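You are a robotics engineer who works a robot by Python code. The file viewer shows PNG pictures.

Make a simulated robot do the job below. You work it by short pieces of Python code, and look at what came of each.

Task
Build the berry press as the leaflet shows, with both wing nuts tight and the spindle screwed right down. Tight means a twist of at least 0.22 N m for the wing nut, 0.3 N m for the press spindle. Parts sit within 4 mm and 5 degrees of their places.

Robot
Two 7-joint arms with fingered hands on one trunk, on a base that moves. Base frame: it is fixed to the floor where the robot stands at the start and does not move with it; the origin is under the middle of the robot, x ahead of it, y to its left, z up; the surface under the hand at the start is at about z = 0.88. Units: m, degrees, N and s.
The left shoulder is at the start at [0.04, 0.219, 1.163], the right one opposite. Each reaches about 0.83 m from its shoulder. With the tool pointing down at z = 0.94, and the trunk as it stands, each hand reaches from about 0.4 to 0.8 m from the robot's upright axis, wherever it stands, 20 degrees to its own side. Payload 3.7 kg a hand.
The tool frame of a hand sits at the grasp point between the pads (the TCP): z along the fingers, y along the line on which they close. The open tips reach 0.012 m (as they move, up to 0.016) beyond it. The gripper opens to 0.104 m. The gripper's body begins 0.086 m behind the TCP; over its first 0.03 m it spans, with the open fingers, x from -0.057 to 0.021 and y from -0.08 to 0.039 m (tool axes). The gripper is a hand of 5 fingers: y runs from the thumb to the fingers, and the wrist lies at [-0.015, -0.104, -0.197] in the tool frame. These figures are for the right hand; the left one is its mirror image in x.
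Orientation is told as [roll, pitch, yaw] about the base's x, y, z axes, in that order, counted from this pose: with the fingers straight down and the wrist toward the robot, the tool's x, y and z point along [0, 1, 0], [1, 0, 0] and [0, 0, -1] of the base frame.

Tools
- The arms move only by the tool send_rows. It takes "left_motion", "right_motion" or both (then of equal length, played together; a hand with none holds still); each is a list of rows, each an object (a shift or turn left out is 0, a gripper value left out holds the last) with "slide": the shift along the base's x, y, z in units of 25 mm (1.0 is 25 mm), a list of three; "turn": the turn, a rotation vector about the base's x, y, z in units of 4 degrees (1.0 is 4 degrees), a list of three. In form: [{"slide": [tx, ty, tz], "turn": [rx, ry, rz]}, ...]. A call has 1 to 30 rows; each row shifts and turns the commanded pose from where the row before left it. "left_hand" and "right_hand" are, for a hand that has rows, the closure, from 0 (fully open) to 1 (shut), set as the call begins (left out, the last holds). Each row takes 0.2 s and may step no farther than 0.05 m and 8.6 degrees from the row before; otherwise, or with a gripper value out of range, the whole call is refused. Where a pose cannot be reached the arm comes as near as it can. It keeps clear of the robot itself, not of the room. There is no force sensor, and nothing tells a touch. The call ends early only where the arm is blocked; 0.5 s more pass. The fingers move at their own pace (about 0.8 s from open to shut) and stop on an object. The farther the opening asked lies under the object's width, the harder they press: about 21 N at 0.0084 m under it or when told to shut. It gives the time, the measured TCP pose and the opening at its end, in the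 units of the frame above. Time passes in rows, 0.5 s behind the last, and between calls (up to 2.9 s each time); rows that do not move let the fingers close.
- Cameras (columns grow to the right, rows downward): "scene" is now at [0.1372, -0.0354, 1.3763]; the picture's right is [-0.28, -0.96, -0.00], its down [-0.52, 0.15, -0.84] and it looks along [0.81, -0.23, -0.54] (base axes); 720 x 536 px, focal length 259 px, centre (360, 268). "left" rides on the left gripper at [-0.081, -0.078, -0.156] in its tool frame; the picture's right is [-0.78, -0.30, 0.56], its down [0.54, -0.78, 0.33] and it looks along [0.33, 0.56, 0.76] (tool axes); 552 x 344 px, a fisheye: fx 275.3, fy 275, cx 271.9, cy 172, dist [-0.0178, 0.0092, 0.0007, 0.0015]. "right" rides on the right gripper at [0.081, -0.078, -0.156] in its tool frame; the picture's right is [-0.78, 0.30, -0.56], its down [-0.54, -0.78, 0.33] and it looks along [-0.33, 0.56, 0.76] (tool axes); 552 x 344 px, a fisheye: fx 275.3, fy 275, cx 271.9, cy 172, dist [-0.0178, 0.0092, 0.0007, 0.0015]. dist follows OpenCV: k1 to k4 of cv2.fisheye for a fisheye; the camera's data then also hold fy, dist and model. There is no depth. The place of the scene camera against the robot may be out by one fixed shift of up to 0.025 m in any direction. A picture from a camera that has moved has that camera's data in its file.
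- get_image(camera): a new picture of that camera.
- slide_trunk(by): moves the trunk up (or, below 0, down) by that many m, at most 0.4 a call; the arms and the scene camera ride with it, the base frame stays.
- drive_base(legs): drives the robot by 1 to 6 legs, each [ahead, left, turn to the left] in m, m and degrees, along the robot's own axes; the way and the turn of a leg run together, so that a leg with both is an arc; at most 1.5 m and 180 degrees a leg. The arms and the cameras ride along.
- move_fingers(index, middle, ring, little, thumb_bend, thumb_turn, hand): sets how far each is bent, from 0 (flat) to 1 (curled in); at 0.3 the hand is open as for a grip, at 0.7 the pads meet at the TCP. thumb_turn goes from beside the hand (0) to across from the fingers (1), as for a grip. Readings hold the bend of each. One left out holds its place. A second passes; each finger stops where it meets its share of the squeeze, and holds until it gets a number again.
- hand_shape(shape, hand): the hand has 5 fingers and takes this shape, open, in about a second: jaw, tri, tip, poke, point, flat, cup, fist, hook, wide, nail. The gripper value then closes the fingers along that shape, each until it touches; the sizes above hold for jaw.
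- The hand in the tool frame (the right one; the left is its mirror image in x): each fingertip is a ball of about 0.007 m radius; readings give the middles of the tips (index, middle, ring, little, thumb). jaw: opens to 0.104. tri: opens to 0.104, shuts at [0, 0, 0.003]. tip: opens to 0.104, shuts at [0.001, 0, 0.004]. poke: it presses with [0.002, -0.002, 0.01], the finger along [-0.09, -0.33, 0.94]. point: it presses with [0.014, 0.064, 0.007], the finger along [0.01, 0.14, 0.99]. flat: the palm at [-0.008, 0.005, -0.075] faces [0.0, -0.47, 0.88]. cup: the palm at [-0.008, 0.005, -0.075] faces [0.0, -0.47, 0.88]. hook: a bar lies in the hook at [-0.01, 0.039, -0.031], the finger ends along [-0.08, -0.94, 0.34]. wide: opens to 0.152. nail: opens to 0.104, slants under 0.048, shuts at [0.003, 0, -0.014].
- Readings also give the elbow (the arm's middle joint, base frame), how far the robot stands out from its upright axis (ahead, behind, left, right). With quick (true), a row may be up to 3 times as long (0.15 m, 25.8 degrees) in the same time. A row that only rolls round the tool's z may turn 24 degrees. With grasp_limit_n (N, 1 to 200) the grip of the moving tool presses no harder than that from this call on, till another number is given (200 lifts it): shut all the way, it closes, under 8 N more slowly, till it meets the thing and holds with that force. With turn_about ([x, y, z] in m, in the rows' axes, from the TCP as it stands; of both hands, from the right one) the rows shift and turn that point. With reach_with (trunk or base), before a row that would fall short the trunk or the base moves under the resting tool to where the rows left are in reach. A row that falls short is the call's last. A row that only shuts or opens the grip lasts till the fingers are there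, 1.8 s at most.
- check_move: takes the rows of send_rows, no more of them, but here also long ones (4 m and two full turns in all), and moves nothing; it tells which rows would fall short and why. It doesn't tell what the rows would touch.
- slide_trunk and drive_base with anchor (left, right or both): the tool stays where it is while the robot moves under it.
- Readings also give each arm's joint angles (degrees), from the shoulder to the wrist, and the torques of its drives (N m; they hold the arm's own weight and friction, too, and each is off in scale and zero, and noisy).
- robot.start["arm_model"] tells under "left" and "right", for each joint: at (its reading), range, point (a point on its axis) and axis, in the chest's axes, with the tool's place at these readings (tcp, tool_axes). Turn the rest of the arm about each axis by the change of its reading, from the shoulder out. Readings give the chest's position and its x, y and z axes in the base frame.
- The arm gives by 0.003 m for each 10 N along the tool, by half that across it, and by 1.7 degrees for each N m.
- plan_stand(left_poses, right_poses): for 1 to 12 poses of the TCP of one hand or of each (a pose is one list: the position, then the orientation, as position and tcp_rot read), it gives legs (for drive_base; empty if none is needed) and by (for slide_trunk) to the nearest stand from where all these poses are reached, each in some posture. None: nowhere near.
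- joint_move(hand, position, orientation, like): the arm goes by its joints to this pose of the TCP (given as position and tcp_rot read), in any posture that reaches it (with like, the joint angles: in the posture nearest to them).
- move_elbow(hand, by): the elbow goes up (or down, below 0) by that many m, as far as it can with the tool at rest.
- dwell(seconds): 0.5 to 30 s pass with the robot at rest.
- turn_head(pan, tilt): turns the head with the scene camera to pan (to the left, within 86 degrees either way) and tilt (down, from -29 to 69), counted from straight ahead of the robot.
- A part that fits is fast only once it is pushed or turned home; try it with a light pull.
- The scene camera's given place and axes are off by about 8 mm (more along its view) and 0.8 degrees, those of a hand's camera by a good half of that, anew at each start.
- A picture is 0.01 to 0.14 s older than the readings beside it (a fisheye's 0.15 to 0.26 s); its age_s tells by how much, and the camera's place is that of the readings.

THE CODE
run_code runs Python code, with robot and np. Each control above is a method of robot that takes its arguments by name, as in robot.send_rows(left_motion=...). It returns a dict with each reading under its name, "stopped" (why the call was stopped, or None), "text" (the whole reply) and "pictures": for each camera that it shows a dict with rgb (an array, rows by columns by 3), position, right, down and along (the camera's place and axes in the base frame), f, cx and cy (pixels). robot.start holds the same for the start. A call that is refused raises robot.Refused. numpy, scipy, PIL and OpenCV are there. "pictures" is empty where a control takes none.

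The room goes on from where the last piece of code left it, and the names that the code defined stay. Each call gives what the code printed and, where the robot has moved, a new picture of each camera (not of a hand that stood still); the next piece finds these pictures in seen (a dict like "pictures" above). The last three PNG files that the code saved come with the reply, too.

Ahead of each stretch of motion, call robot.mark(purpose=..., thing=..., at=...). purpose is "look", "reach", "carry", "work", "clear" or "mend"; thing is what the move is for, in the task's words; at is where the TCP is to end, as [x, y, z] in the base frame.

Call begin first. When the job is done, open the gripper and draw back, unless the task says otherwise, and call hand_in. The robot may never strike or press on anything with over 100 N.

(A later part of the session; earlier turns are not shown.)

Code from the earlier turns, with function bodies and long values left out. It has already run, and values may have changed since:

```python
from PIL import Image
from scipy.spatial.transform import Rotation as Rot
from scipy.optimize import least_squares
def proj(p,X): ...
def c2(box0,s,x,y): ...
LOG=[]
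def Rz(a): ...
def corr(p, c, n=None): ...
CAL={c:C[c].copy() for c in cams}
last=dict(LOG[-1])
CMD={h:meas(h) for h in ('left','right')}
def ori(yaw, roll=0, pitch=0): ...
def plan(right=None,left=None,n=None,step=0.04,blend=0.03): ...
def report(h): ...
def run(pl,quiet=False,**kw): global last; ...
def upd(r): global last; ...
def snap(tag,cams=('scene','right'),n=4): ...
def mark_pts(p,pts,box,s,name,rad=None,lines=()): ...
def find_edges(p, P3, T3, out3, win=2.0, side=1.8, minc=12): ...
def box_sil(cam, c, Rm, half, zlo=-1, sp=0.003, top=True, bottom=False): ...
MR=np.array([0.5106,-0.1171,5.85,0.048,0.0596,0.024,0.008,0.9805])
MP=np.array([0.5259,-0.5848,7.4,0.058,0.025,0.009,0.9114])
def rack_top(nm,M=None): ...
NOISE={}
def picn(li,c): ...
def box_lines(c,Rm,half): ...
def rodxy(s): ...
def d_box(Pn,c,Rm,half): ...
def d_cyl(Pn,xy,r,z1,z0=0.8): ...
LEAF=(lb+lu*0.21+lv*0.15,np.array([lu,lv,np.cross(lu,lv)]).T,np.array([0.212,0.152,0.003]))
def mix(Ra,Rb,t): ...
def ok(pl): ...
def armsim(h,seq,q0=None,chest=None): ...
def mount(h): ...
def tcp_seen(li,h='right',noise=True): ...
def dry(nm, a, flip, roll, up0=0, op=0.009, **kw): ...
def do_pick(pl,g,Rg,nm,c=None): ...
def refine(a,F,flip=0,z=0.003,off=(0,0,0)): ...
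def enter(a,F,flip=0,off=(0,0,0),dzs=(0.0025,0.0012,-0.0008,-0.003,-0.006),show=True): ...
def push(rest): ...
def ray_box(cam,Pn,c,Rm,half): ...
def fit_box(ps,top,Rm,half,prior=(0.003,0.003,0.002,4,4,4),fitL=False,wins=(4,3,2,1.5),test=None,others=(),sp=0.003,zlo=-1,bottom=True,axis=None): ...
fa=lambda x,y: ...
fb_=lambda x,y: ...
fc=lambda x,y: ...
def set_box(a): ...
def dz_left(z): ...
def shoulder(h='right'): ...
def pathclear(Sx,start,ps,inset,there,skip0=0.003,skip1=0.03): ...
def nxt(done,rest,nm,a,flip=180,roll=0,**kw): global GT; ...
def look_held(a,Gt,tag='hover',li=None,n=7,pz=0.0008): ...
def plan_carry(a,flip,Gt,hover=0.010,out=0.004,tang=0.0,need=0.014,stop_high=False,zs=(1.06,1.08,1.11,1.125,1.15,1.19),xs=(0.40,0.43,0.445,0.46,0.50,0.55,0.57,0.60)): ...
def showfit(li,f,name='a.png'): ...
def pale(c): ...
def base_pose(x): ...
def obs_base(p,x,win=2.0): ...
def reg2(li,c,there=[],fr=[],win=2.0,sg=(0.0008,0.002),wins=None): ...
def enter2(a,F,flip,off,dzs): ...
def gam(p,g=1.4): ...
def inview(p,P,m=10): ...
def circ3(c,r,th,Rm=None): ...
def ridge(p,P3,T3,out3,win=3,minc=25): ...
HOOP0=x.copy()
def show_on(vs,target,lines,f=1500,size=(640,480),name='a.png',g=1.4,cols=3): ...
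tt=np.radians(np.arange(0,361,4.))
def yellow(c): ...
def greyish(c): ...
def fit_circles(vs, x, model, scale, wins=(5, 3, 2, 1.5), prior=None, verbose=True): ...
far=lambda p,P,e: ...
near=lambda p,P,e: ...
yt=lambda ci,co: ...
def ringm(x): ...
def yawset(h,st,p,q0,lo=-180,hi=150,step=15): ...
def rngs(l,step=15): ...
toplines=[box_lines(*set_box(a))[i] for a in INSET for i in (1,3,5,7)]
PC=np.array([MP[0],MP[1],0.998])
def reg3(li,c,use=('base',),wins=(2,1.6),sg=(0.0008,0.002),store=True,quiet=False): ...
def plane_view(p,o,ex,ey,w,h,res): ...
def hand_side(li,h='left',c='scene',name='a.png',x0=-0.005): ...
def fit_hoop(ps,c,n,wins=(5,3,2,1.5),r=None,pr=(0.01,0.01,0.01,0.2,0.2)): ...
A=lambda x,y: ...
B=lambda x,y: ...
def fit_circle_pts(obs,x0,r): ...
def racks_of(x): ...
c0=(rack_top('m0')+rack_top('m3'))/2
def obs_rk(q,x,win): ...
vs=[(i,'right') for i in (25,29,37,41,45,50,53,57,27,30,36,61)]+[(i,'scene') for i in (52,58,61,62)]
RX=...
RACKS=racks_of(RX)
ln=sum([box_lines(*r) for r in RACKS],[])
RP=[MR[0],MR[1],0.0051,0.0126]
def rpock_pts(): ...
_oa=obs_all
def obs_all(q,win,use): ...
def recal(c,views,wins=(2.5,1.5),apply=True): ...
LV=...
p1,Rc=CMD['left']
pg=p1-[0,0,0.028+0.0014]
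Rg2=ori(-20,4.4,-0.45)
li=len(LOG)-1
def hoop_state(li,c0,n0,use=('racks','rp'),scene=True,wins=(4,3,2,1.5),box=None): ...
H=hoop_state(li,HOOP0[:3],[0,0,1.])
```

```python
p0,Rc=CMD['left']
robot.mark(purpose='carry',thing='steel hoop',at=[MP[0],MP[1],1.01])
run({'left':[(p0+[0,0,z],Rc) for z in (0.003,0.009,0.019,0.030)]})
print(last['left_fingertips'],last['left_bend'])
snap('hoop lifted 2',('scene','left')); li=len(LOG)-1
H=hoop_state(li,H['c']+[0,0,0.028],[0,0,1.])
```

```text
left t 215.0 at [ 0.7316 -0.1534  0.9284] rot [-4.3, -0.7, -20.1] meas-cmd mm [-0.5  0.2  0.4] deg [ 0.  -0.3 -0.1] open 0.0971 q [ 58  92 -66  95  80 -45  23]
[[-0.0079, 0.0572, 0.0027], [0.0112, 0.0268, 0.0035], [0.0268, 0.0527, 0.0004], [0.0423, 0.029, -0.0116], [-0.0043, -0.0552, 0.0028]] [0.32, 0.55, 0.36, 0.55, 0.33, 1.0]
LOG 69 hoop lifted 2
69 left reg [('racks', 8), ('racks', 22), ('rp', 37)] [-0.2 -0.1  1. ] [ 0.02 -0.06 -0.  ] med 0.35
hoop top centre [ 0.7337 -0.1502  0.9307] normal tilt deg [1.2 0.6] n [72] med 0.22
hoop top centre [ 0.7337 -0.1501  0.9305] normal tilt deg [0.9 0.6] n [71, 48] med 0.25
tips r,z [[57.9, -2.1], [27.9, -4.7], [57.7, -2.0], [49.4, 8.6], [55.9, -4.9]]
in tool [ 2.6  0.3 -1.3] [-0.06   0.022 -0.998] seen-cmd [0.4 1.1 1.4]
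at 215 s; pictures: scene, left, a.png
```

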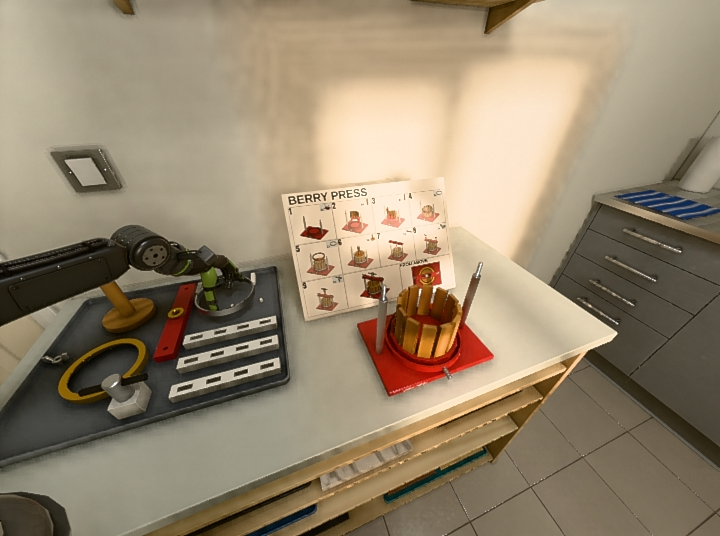

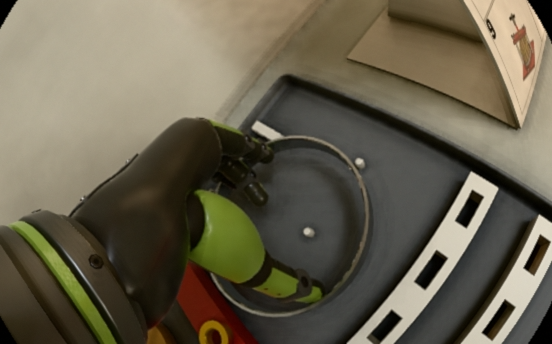

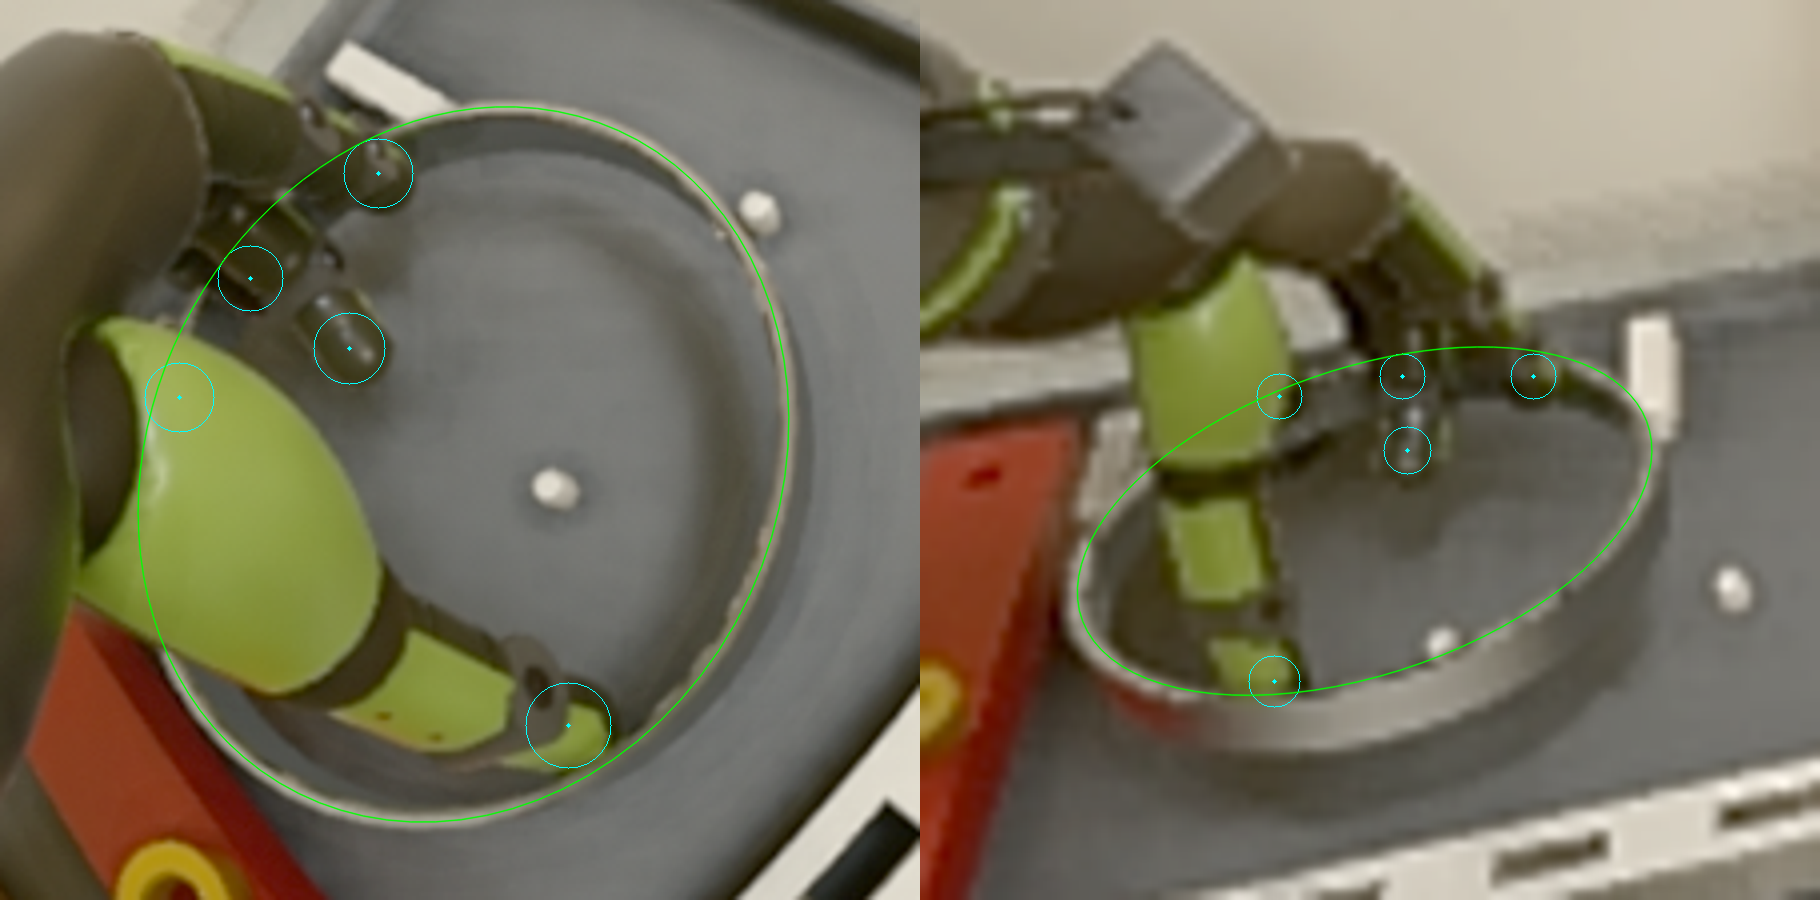

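```python
def lvl(Hh,yaw=0):   # the turn that levels the held ring, then a turn about the upright
    n=Hh['R'][:,2]; ax=np.cross(n,[0,0,1.]); return Rz(yaw)@Rot.from_rotvec(ax/ (np.linalg.norm(ax)+1e-12)*np.arcsin(np.linalg.norm(ax))).as_matrix()
def cmd_ring(Hh,c,yaw=0,D=None):
    D=lvl(Hh,yaw) if D is None else D; p,Rm=Hh['cmd']; return np.array(c)+D@(p-Hh['c']),D@Rm
HH=0.0147; STOP=0.998
wp=[cmd_ring(H,c) for c in ((0.725,-0.16,0.99),(0.62,-0.29,1.115),(0.535,-0.50,1.122),(MP[0],MP[1],1.116),(MP[0],MP[1],1.07),(MP[0],MP[1],STOP+HH+0.007))]
pl=plan(left=wp,step=0.033,blend=0.035)
def ringclear(ps,Hh,h=HH):
    out=[]; p0,R0_=Hh['cmd']
    for p,Rm in ps:
        D=Rm@R0_.T; c=p+D@(Hh['c']-p0); W=np.r_[circ3(c,0.0675,tt,D@Hh['R'])[0],circ3(c-[0,0,h],0.0675,tt,D@Hh['R'])[0]]
        out.append((min(np.minimum(d_cyl(W,rodxy(s),0.008,1.045),d_cyl(W,rodxy(s),0.004,1.077)).min() for s in (1,-1)),d_box(W,*LEAF).min()))
    return np.round(np.array(out).min(0)*1000,1)
print(len(pl['left']),ringclear(pl['left'],H))
for q,el,wr,e in armsim('left',pl['left'])[::4]: print(np.round(q),np.round(el,3),np.round(wr,3),round(e,4))
print(ok(pl))
```

```text
23 [24.6 41.5]
[ 59.  92. -65.  96.  80. -47.  24.] [0.399 0.072 1.165] [ 0.641 -0.091  1.133] 0.0
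[ 67.  91. -56. 108.  76. -67.  35.] [0.403 0.069 1.167] [ 0.596 -0.145  1.224] 0.0
[ 78.  76. -48. 118.  73. -92.  51.] [0.457 0.018 1.157] [ 0.531 -0.228  1.299] 0.0
[  85.   53.  -53.  119.   66. -107.   68.] [ 0.518 -0.096  1.158] [ 0.481 -0.344  1.31 ] 0.0
[  90.   30.  -61.  109.   59. -112.   78.] [ 0.529 -0.224  1.173] [ 0.438 -0.466  1.312] 0.0
[  84.   23.  -69.  103.   49. -105.   82.] [ 0.52  -0.265  1.139] [ 0.429 -0.526  1.239] 0.0
True
at 215 s; pictures: scene
```

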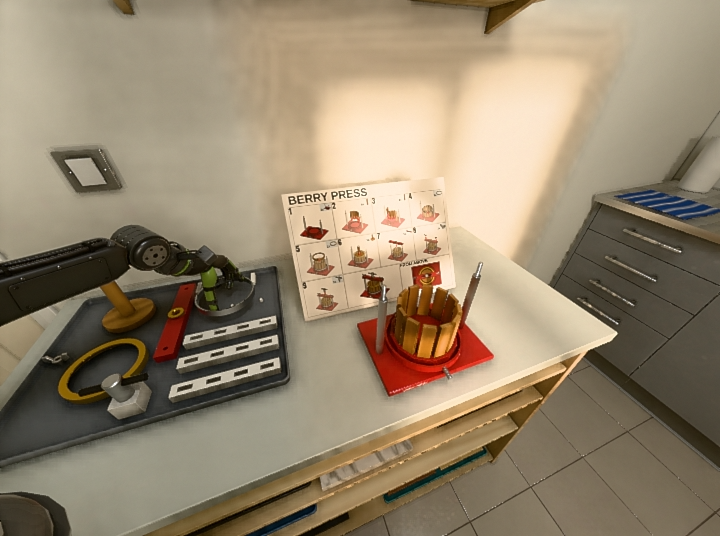

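```python
run(pl); print(last['left_fingertips'],last['left_bend'])
snap('hoop hover',('scene','left')); li=len(LOG)-1
pp,Rt=tcp_seen(li,'left'); H=hoop_state(li,pp+Rt@H['tool'][0],Rt@H['tool'][1][:,2],use=('base',),box=True,wins=(3,2,1.5))
print('hoop bottom - stave tops mm',np.round((H['c']-H['R'][:,2]*HH-PC)*1000,1))
```

```text
left t 220.5 at [ 0.5227 -0.587   1.0171] rot [-3.5, -1.0, -20.0] meas-cmd mm [ 1.2  1.1 -0. ] deg [ 0.  0. -0.] open 0.098 q [ 91  26 -82 106  55 -95  90]
[[-0.0043, 0.0555, 0.0025], [0.0112, 0.0268, 0.0035], [0.0261, 0.0559, -0.0002], [0.0423, 0.029, -0.0116], [0.0136, -0.0563, 0.0012]] [0.33, 0.55, 0.33, 0.55, 0.32, 1.0]
LOG 70 hoop hover
70 left reg [('base', 77)] [ 0.4 -0.8 -0.7] [ 0.05  0.06 -0.02] med 0.15
hoop top centre [ 0.5224 -0.5882  1.0197] normal tilt deg [ 6.  -1.1] n [4] med 0.1
hoop top centre [ 0.5258 -0.584   1.0156] normal tilt deg [3.4 1.1] n [3, 12] med 0.39
tips r,z [[53.0, 4.8], [24.5, 1.5], [56.6, 6.7], [45.3, 15.9], [60.0, -1.8]]
in tool [4.9 3.1 3.6] [-0.027  0.067 -0.997] seen-cmd [-0.3  0.8  2.4]
hoop bottom - stave tops mm [1.9 0.4 3. ]
at 221 s; pictures: scene, left, a.png
```

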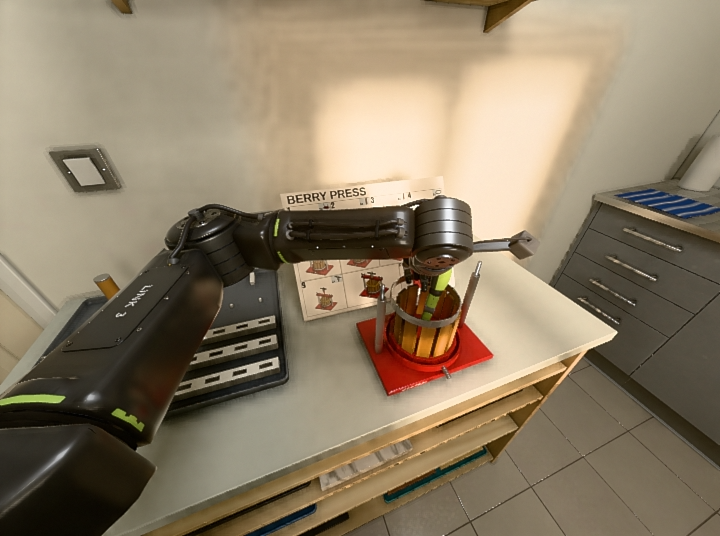

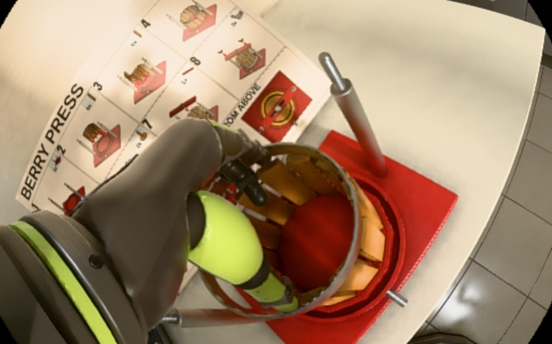

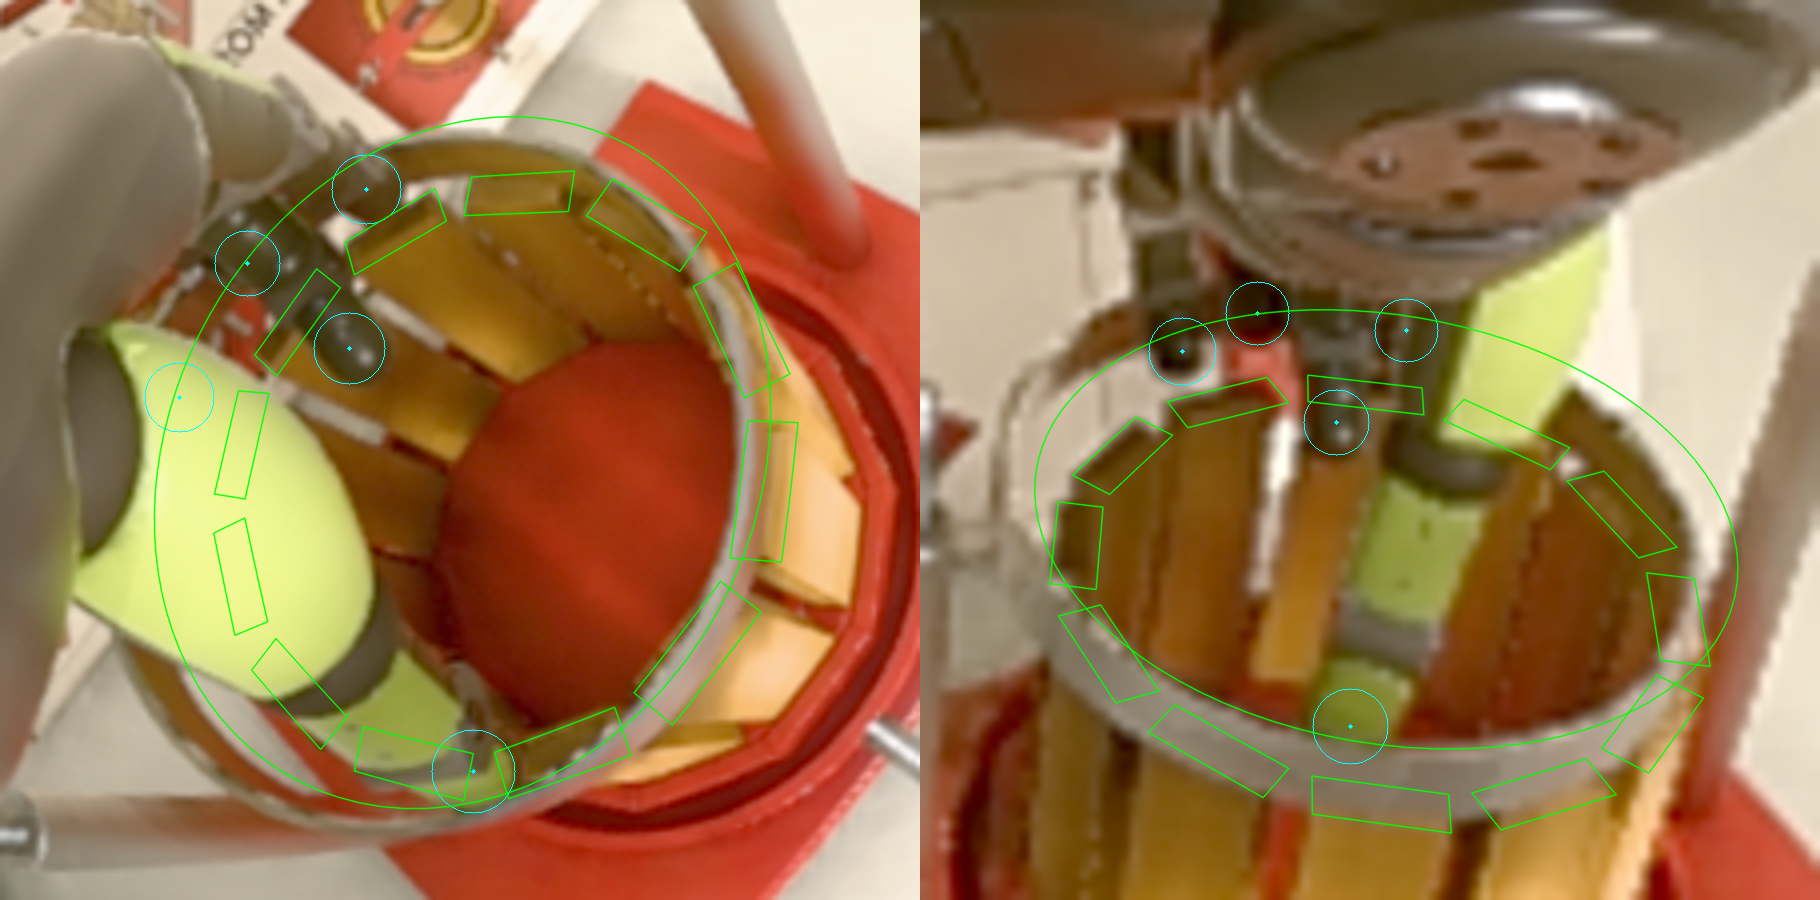

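```python
pl_,ps_=picn(li,'left'),picn(li,'scene')
mark_pts(gam(pl_,1.5),[],(185,125,385,335),6,'a.png'); mark_pts(gam(ps_,1.3),[],(382,262,472,342),14,'b.png');
```

```text
at 221 s; pictures: a.png, b.png
```

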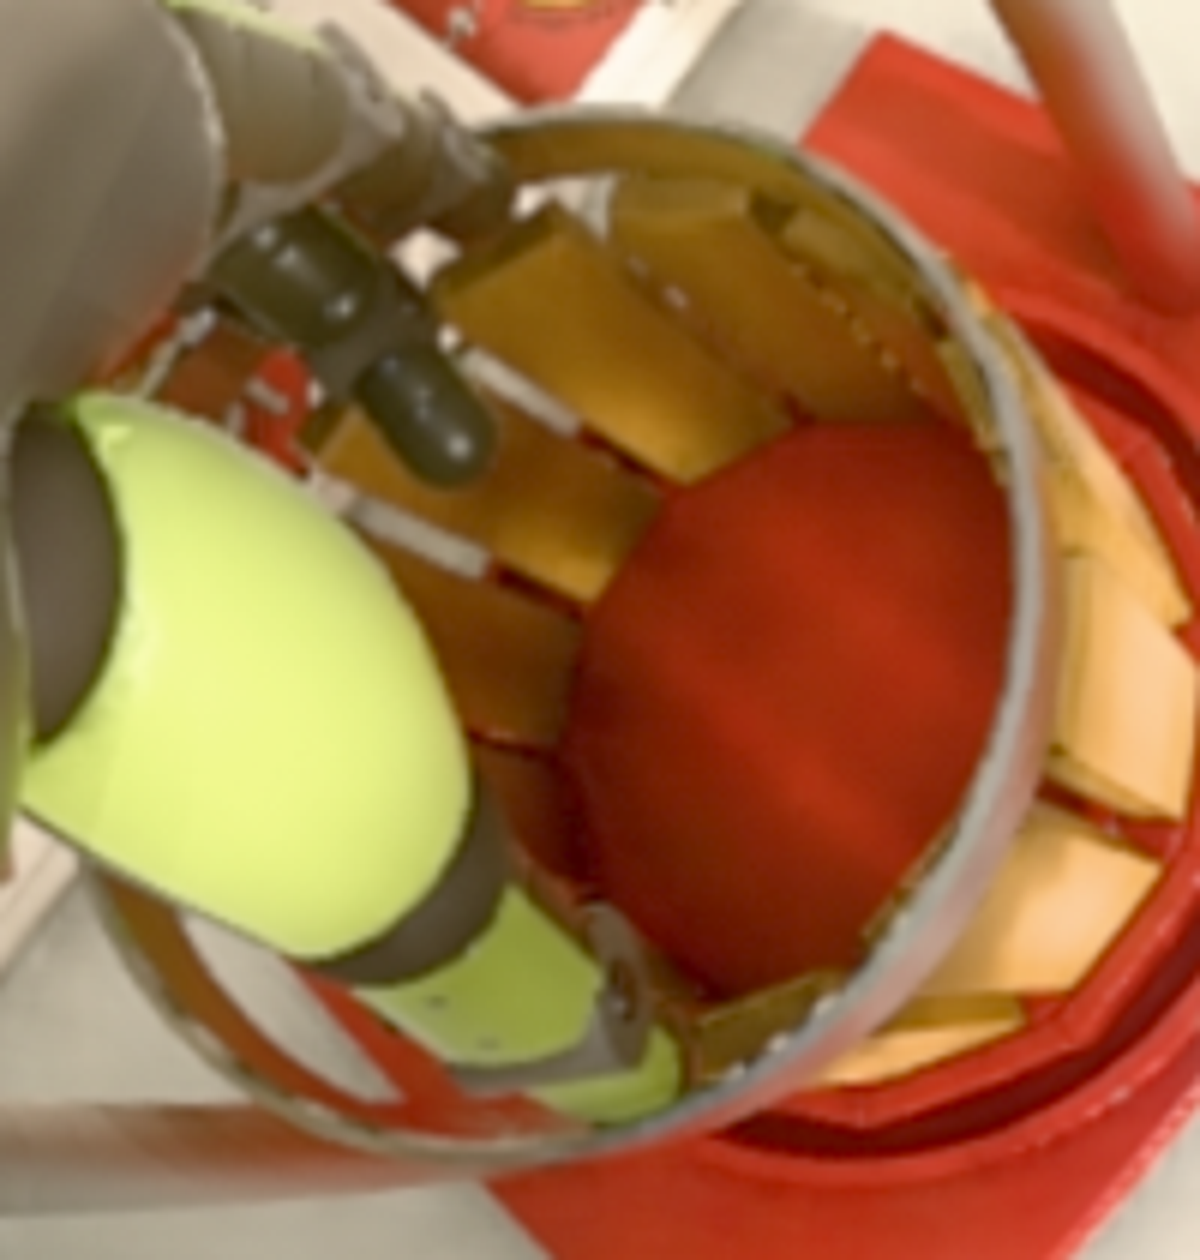

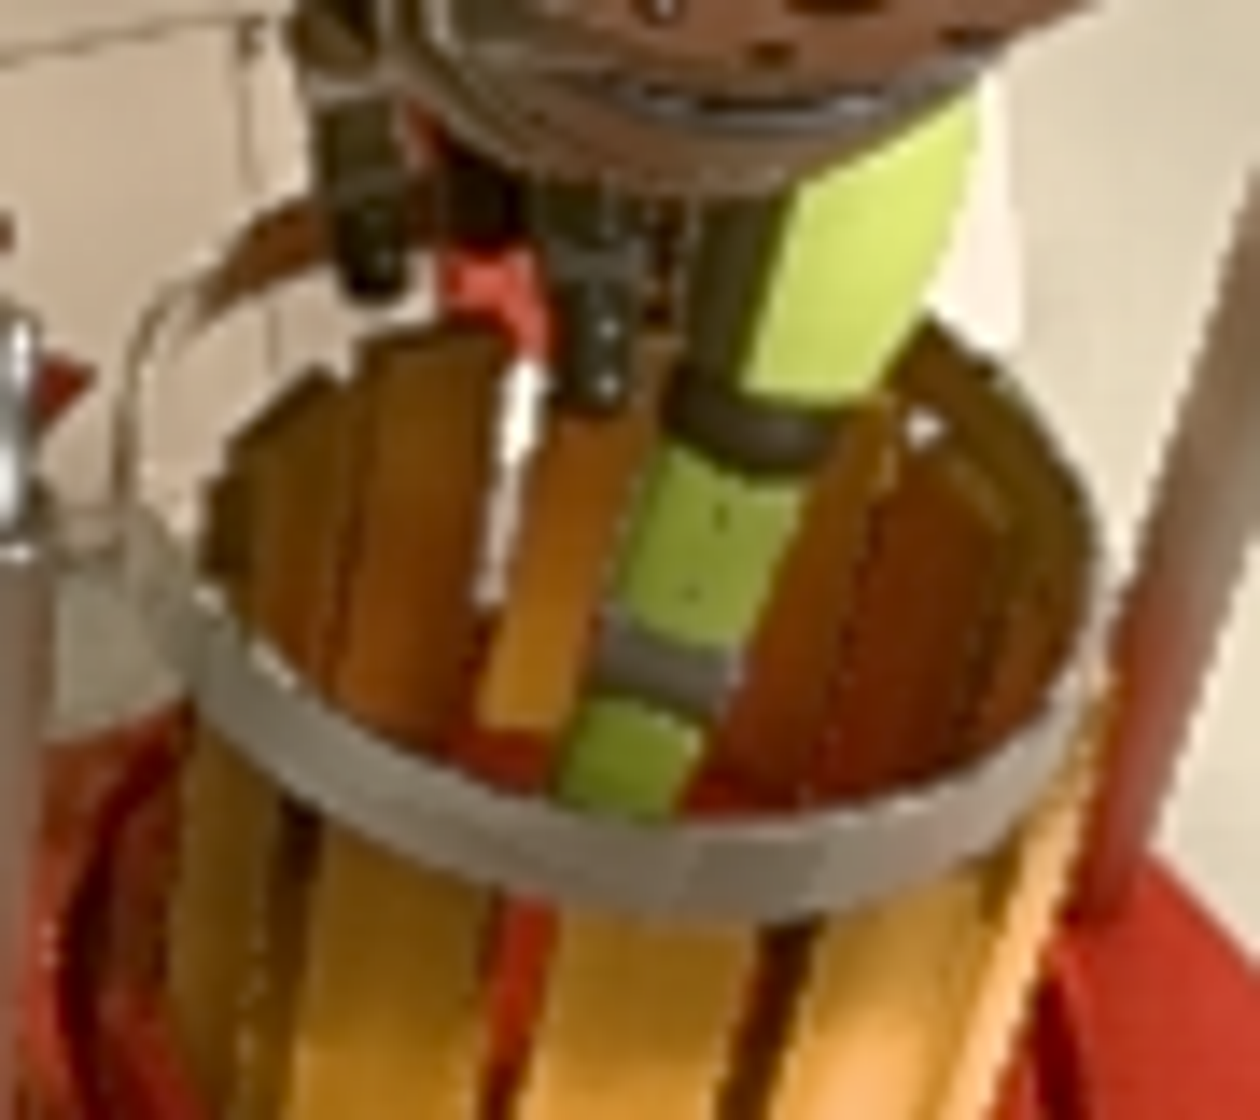

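```python
def tube_circ(x,dims,kind):
    Rm=Rot.from_rotvec([-x[4],x[3],0]).as_matrix(); ri,ro,h=dims
    return x[:3]-Rm[:,2]*(h if kind[0]=='b' else 0),(ri if kind[1]=='i' else ro),Rm
def fit_tube_pts(obs,x0,dims,dp=(0.0005,0.0005,0.001)):
    th=np.radians(np.arange(0,360,0.5)); dims=np.array(dims)
    def rs(x):
        out=[]; cache={}
        for p,kind,uv in obs:
            if (id(p),kind) not in cache: c,r,Rm=tube_circ(x,x[5:],kind); cache[(id(p),kind)]=proj(p,circ3(c,r,th,Rm)[0])
            U=cache[(id(p),kind)]; i=np.argmin(np.linalg.norm(U-uv,axis=1)); t=U[(i+1)%len(U)]-U[i-1]; t/=np.linalg.norm(t); out.append((t[0]*(uv-U[i])[1]-t[1]*(uv-U[i])[0])/(0.5 if p.get('model') else 0.35))
        return np.r_[out,(x[5:]-dims)/np.array(dp)]
    s=least_squares(rs,np.r_[x0,dims],x_scale=[.001]*3+[.02]*2+[.001]*3,loss='soft_l1'); x=s.x; print('res',np.round(s.fun,1)); print('dims',np.round(x[5:],4),'c',np.round(x[:3],4),'tilt',np.round(np.degrees(x[3:5]),1))
    return dict(c=x[:3],R=tube_circ(x,x[5:],'to')[2],dims=x[5:],x=x[:5])
def tube_lines(Hh): return [circ3(*tube_circ(Hh['x'],Hh['dims'],k)[:2],tt,Hh['R'])[0] for k in ('ti','to','bi','bo')]
A=lambda x,y:c2((185,125),6,x,y); B=lambda x,y:c2((382,262),14,x,y)
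obs=[(pl_,'to',A(*q)) for q in [(600,104),(700,115),(800,148),(880,200),(940,258),(98,900),(130,965),(185,1030),(270,1095),(370,1148),(470,1168)]]
obs+=[(pl_,'ti',A(*q)) for q in [(1008,500),(1012,600),(1000,700),(965,800)]]
obs+=[(pl_,'bi',A(*q)) for q in [(540,184),(600,176),(182,915),(215,965),(265,1025),(330,1078),(380,1100)]]
obs+=[(pl_,'bo',A(*q)) for q in [(1050,740),(1010,850),(950,935),(870,1030),(790,1095)]]
obs+=[(ps_,'ti',B(*q)) for q in [(420,750),(500,788),(680,822),(780,818),(900,790),(1000,738),(330,700)]]
obs+=[(ps_,'bo',B(*q)) for q in [(230,720),(320,808),(420,862),(560,905),(700,922),(820,915),(930,880)]]
obs+=[(ps_,'to',B(*q)) for q in [(930,315),(1010,375),(1075,465),(1100,540),(280,200),(230,245),(150,320),(115,450)]]
obs+=[(ps_,'bi',B(*q)) for q in [(310,268),(240,295)]]
H=fit_tube_pts(obs,[0.524,-0.577,1.02,0,0],[0.0639,0.0669,0.0145])
def show_tube(li,Hh,extra=()):
    ln=tube_lines(Hh)+list(extra); a=mark_pts(gam(picn(li,'left'),1.4),[],(180,115,390,340),4,None,lines=ln)
    u,v=np.round(proj(picn(li,'scene'),Hh['c'])[0]).astype(int); b=mark_pts(gam(picn(li,'scene'),1.3),[],(u-45,v-45,u+45,v+45),10,None,lines=ln)
    Image.fromarray(np.hstack([a,b])).save('a.png')
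    pp,Rt=tcp_seen(li,'left'); tp=np.array([pp+Rt@np.array(t) for t in LOG[li]['left_fingertips']]); loc=(tp-Hh['c'])@Hh['R']; print('tips r,z',np.round(np.c_[np.hypot(loc[:,0],loc[:,1]),loc[:,2]]*1000,1).tolist())
    Hh['tool']=(Rt.T@(Hh['c']-pp),Rt.T@Hh['R']); Hh['cmd']=CMD['left']; print('in tool',np.round(Hh['tool'][0]*1000,1),np.round(Hh['tool'][1][:,2],3),'seen-cmd',np.round((pp-CMD['left'][0])*1000,1))
    print('bottom centre - stave tops mm',np.round((Hh['c']-Hh['R'][:,2]*Hh['dims'][2]-PC)*1000,1))
show_tube(li,H)
```

```text
res [ 0.1 -0.7 -0.2 -0.2  0.5 -0.6 -0.1 -1.4 -2.6  0.1  1.2 -0.2 -0.1  0.7  0.1  0.4 -0.1  0.6 -0.3  0.   0.8 -0.3  1.   1.1 -1.5  0.1  1.9 -0.7  0.3 -0.7 -1.9
 -3.  -3.  -0.3 -1.9  0.8  1.   0.3  0.1  0.2 -0.3 -0.7  0.5 -0.2 -1.4  1.7 -1.6 -0.4  1.6  2.2  3.1 -0.4  0.2 -1. ]
dims [0.0637 0.067  0.0135] c [ 0.5269 -0.5775  1.0178] tilt [-1.3 -3.3]
tips r,z [[55.8, 1.3], [25.0, -2.1], [56.1, 0.1], [42.2, 8.9], [58.2, -1.5]]
in tool [11.2  1.9  1. ] [-0.127  0.016 -0.992] seen-cmd [-0.3  0.8  2.4]
bottom centre - stave tops mm [4.1 7.9 6.4]
at 221 s; pictures: a.png
```

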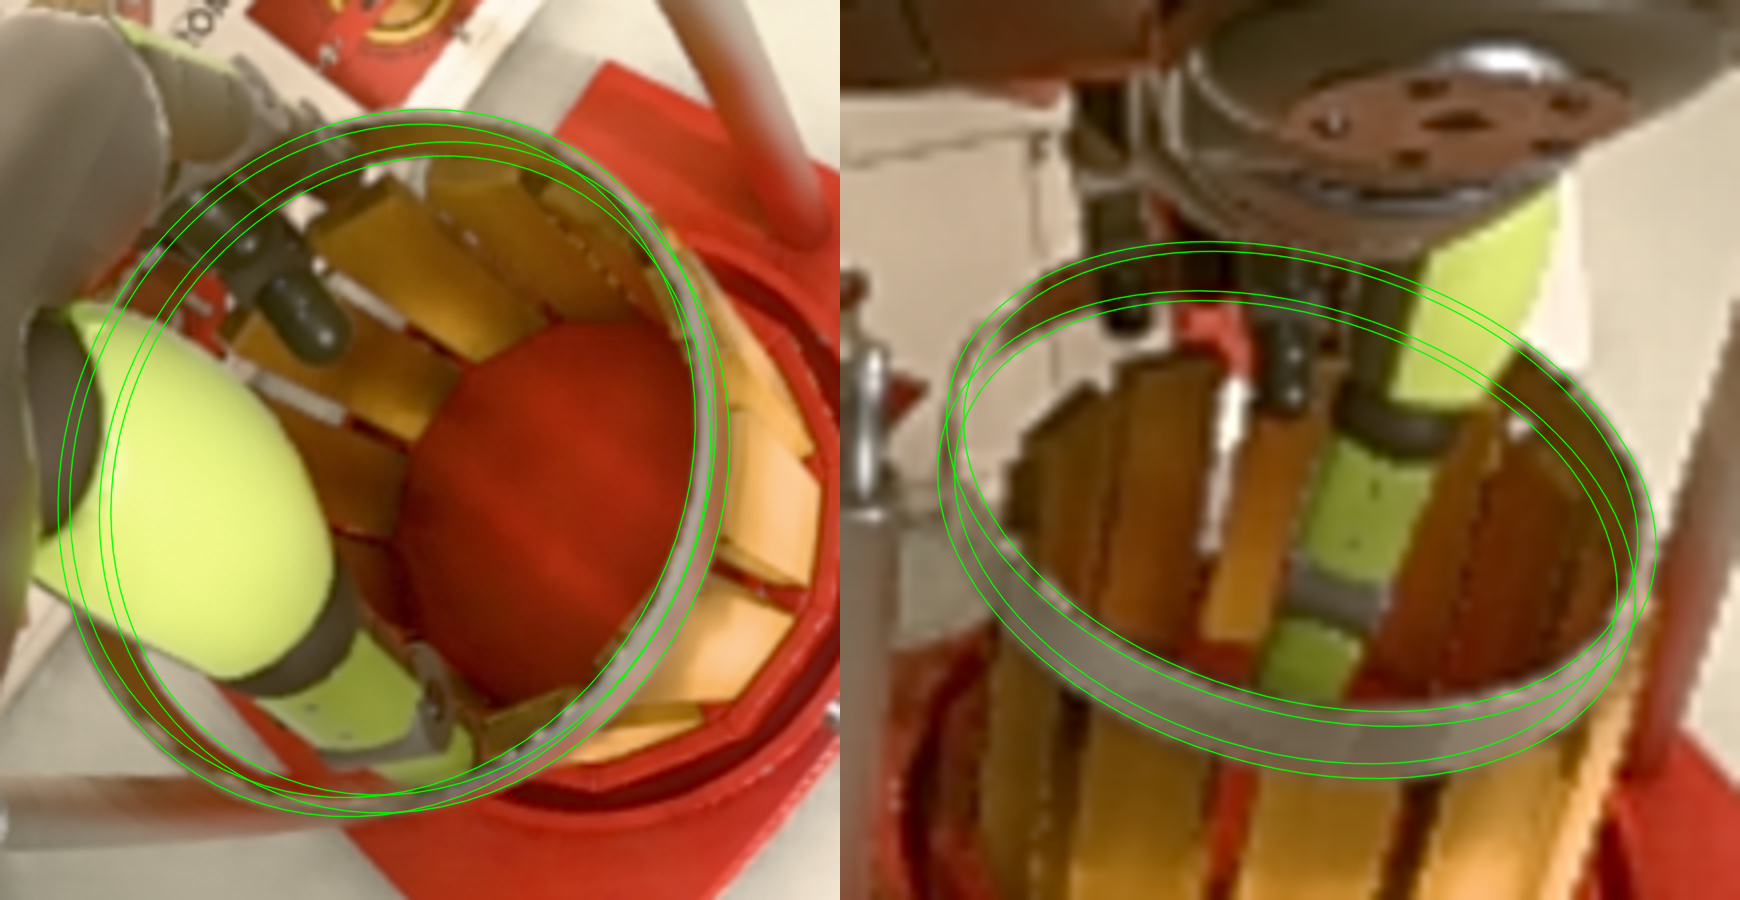

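```python
HH=0.0138
w=[cmd_ring(H,(H['c']*0.4+np.r_[MP[0],MP[1],STOP+HH+0.005]*0.6)),cmd_ring(H,(MP[0],MP[1],STOP+HH+0.0025))]
print(np.round((w[-1][0]-CMD['left'][0])*1000,1))
assert ok({'left':w})
run({'left':w}); print(last['left_fingertips'],last['left_bend'])
snap('hoop hover 2',('scene','left')); li=len(LOG)-1
reg3(li,'scene',('base',)); reg3(li,'left',('base',))
def fit_tube(ps,c,n,dims,wins=(3,2,1.3),pr=(0.004,0.004,0.003,0.08,0.08),mask=None):
    th=np.radians(np.arange(0,360,2.5)); x=np.r_[c,n[0]/n[2],n[1]/n[2]]; x0=x.copy()
    for win in wins:
        E=[]
        for p in ps:
            for kind,sg,sel in (('to',1,far),('ti',-1,near),('bi',-1,far),('bo',1,near)):
                cc,r,Rm=tube_circ(x,dims,kind); P,t,e=circ3(cc,r,th,Rm); k=sel(p,P,e)&(np.abs(np.sum((p['position']-P)*e,1))>0.01)
                if not k.any(): continue
                tg,nn,ci,co,o=find_edges(p,P[k],t[k],e[k]*sg,win if p.get('model') else min(win,1.5),minc=16,side=1.4)
                green=lambda c:(c[:,1]>c[:,0]*1.02)&(c[:,2]<0.75*c[:,1]); o&=~green(ci)
                if mask is not None: o&=~mask(p,P[k])
                if o.any(): E.append((p,kind,th[k][o],tg[o],nn[o]))
        def rs(x):
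            out=[]
            for p,kind,t,tg,nn in E:
                cc,r,Rm=tube_circ(x,dims,kind); rr=np.sum((proj(p,circ3(cc,r,t,Rm)[0])-tg)*nn,1); out.append(np.sign(rr)*np.sqrt(np.log1p((rr/max(0.45,win/4))**2)))
            return np.concatenate(out+[(x-x0)/np.array(pr)])
        s=least_squares(rs,x,x_scale=[.001]*3+[.02]*2); x=s.x
    print('top centre',np.round(x[:3],4),'tilt',np.round(np.degrees(x[3:]),1),'n',len(s.fun),'med',round(float(np.median(np.abs(s.fun))),2))
    return dict(c=x[:3],R=tube_circ(x,dims,'to')[2],dims=np.array(dims),x=x)
HD=[0.0637,0.0670,0.0138]
pp,Rt=tcp_seen(li,'left'); H=fit_tube([picn(li,'left'),picn(li,'scene')],pp+Rt@H['tool'][0],Rt@H['tool'][1][:,2],HD)
show_tube(li,H)
Image.fromarray(np.hstack([mark_pts(gam(picn(li,'left'),1.4),[],(180,115,390,340),4,None),mark_pts(gam(picn(li,'scene'),1.3),[],(384,260,474,350),10,None)])).save('b.png')
```

```text
[-3.8 -7.1 -2.8]
left t 221.5 at [ 0.5176 -0.5942  1.015 ] rot [-6.6, -0.9, -20.0] meas-cmd mm [-0.2  1.   0.7] deg [ 0.5 -0.2 -0.1] open 0.098 q [ 90  27 -81 106  54 -93  91]
[[-0.0043, 0.0555, 0.0025], [0.0112, 0.0268, 0.0035], [0.0261, 0.0559, -0.0002], [0.0423, 0.029, -0.0116], [0.0136, -0.0563, 0.0012]] [0.33, 0.55, 0.33, 0.55, 0.32, 1.0]
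LOG 71 hoop hover 2
71 scene reg [('base', 125)] [ 0.  -0.2  0.1] [ 0.04  0.   -0.01] med 0.05
71 left reg [('base', 68)] [-1.5  0.3  0.3] [-0.01 -0.17  0.08] med 0.12
top centre [ 0.5234 -0.584   1.0143] tilt [-0.7 -1.1] n 396 med 0.6
tips r,z [[56.4, 0.0], [25.7, -3.4], [56.9, -1.4], [43.1, 7.3], [57.5, -2.5]]
in tool [10.6  1.2 -0.2] [-0.135  0.012 -0.991] seen-cmd [1.  1.7 1. ]
bottom centre - stave tops mm [0.5 0.9 2.5]
at 221 s; pictures: scene, left, a.png, b.png
```

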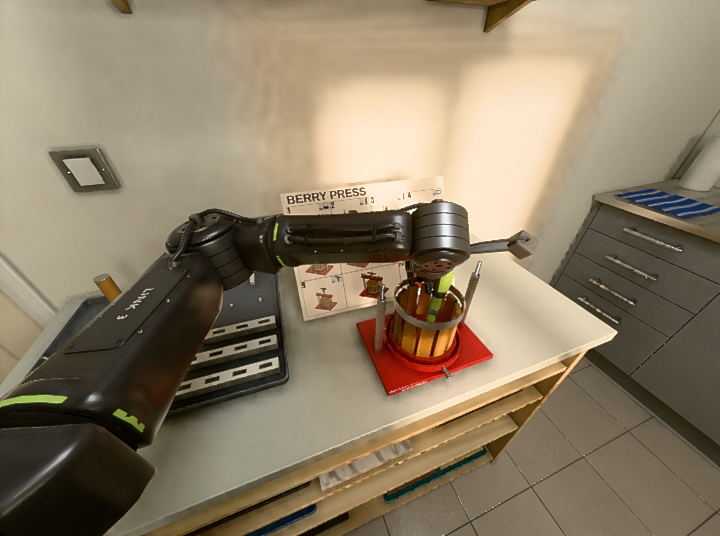

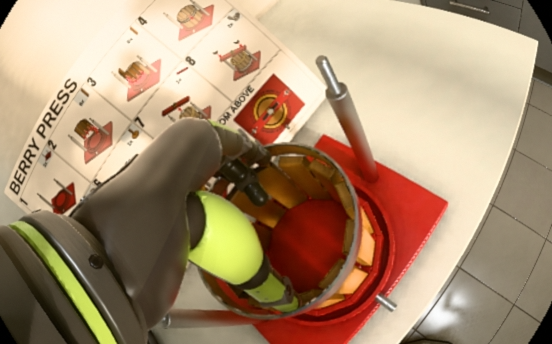

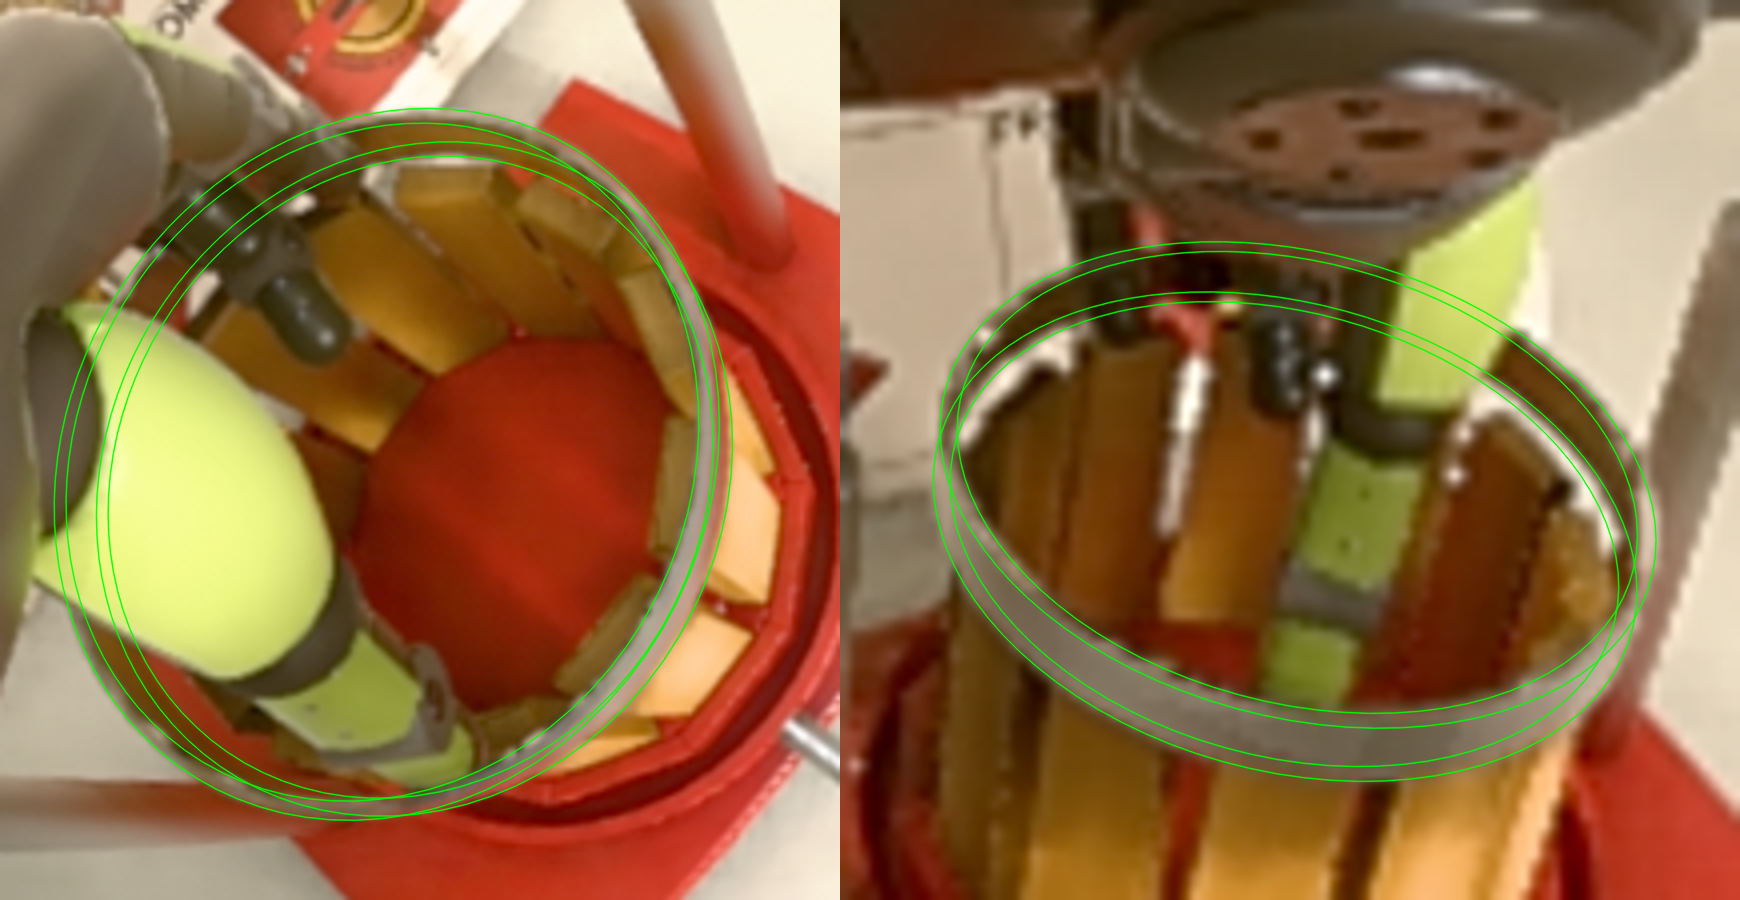

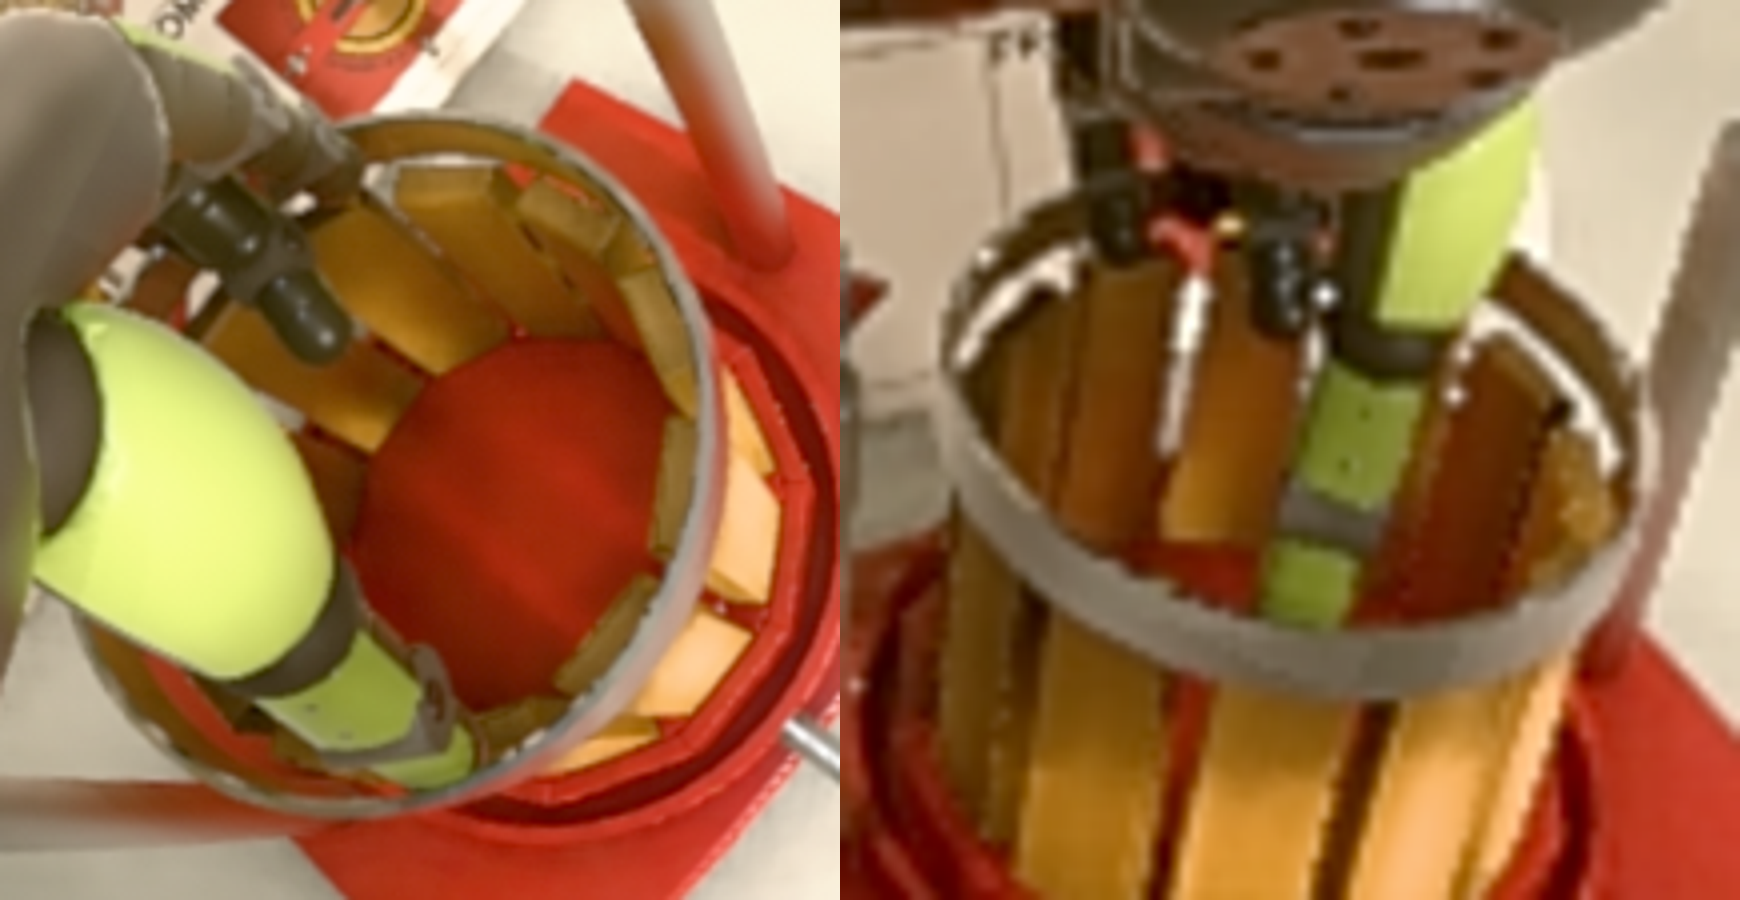

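```python
w=[cmd_ring(H,(MP[0],MP[1],STOP+HH+z)) for z in (0.0015,-0.0012,-0.004)]
run({'left':w}); print(last['left_fingertips'],last['left_bend'])
snap('hoop on',('scene','left')); li=len(LOG)-1
reg3(li,'scene',('base',)); reg3(li,'left',('base',))
pp,Rt=tcp_seen(li,'left'); H=fit_tube([picn(li,'left'),picn(li,'scene')],pp+Rt@H['tool'][0],Rt@H['tool'][1][:,2],HD)
show_tube(li,H)
Image.fromarray(np.hstack([mark_pts(gam(picn(li,'left'),1.4),[],(180,115,390,340),4,None),mark_pts(gam(picn(li,'scene'),1.3),[],(384,260,474,350),10,None)])).save('b.png')
```

```text
left t 222.3 at [ 0.517  -0.5953  1.0093] rot [-8.1, -0.6, -19.9] meas-cmd mm [-0.4  0.5  1.2] deg [ 0.3 -0.   0. ] open 0.098 q [ 89  28 -81 107  54 -92  92]
[[-0.0043, 0.0555, 0.0025], [0.0112, 0.0268, 0.0035], [0.0261, 0.0559, -0.0002], [0.0423, 0.029, -0.0116], [0.0136, -0.0563, 0.0012]] [0.33, 0.55, 0.33, 0.55, 0.32, 1.0]
LOG 72 hoop on
72 scene reg [('base', 126)] [ 0.1 -0.2  0.1] [ 0.04  0.01 -0.02] med 0.06
72 left reg [('base', 34)] [-0.6  0.9  0.2] [-0.07 -0.07  0.07] med 0.11
top centre [ 0.5206 -0.5856  1.0096] tilt [0.4 0.4] n 383 med 0.69
tips r,z [[56.3, -0.3], [25.5, -3.7], [56.6, -1.6], [42.7, 7.2], [57.7, -2.8]]
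in tool [10.8  1.4 -0.5] [-0.133  0.013 -0.991] seen-cmd [-1.9  0.5  2.6]
bottom centre - stave tops mm [-2.6 -1.1 -2.2]
at 222 s; pictures: scene, left, a.png, b.png
```

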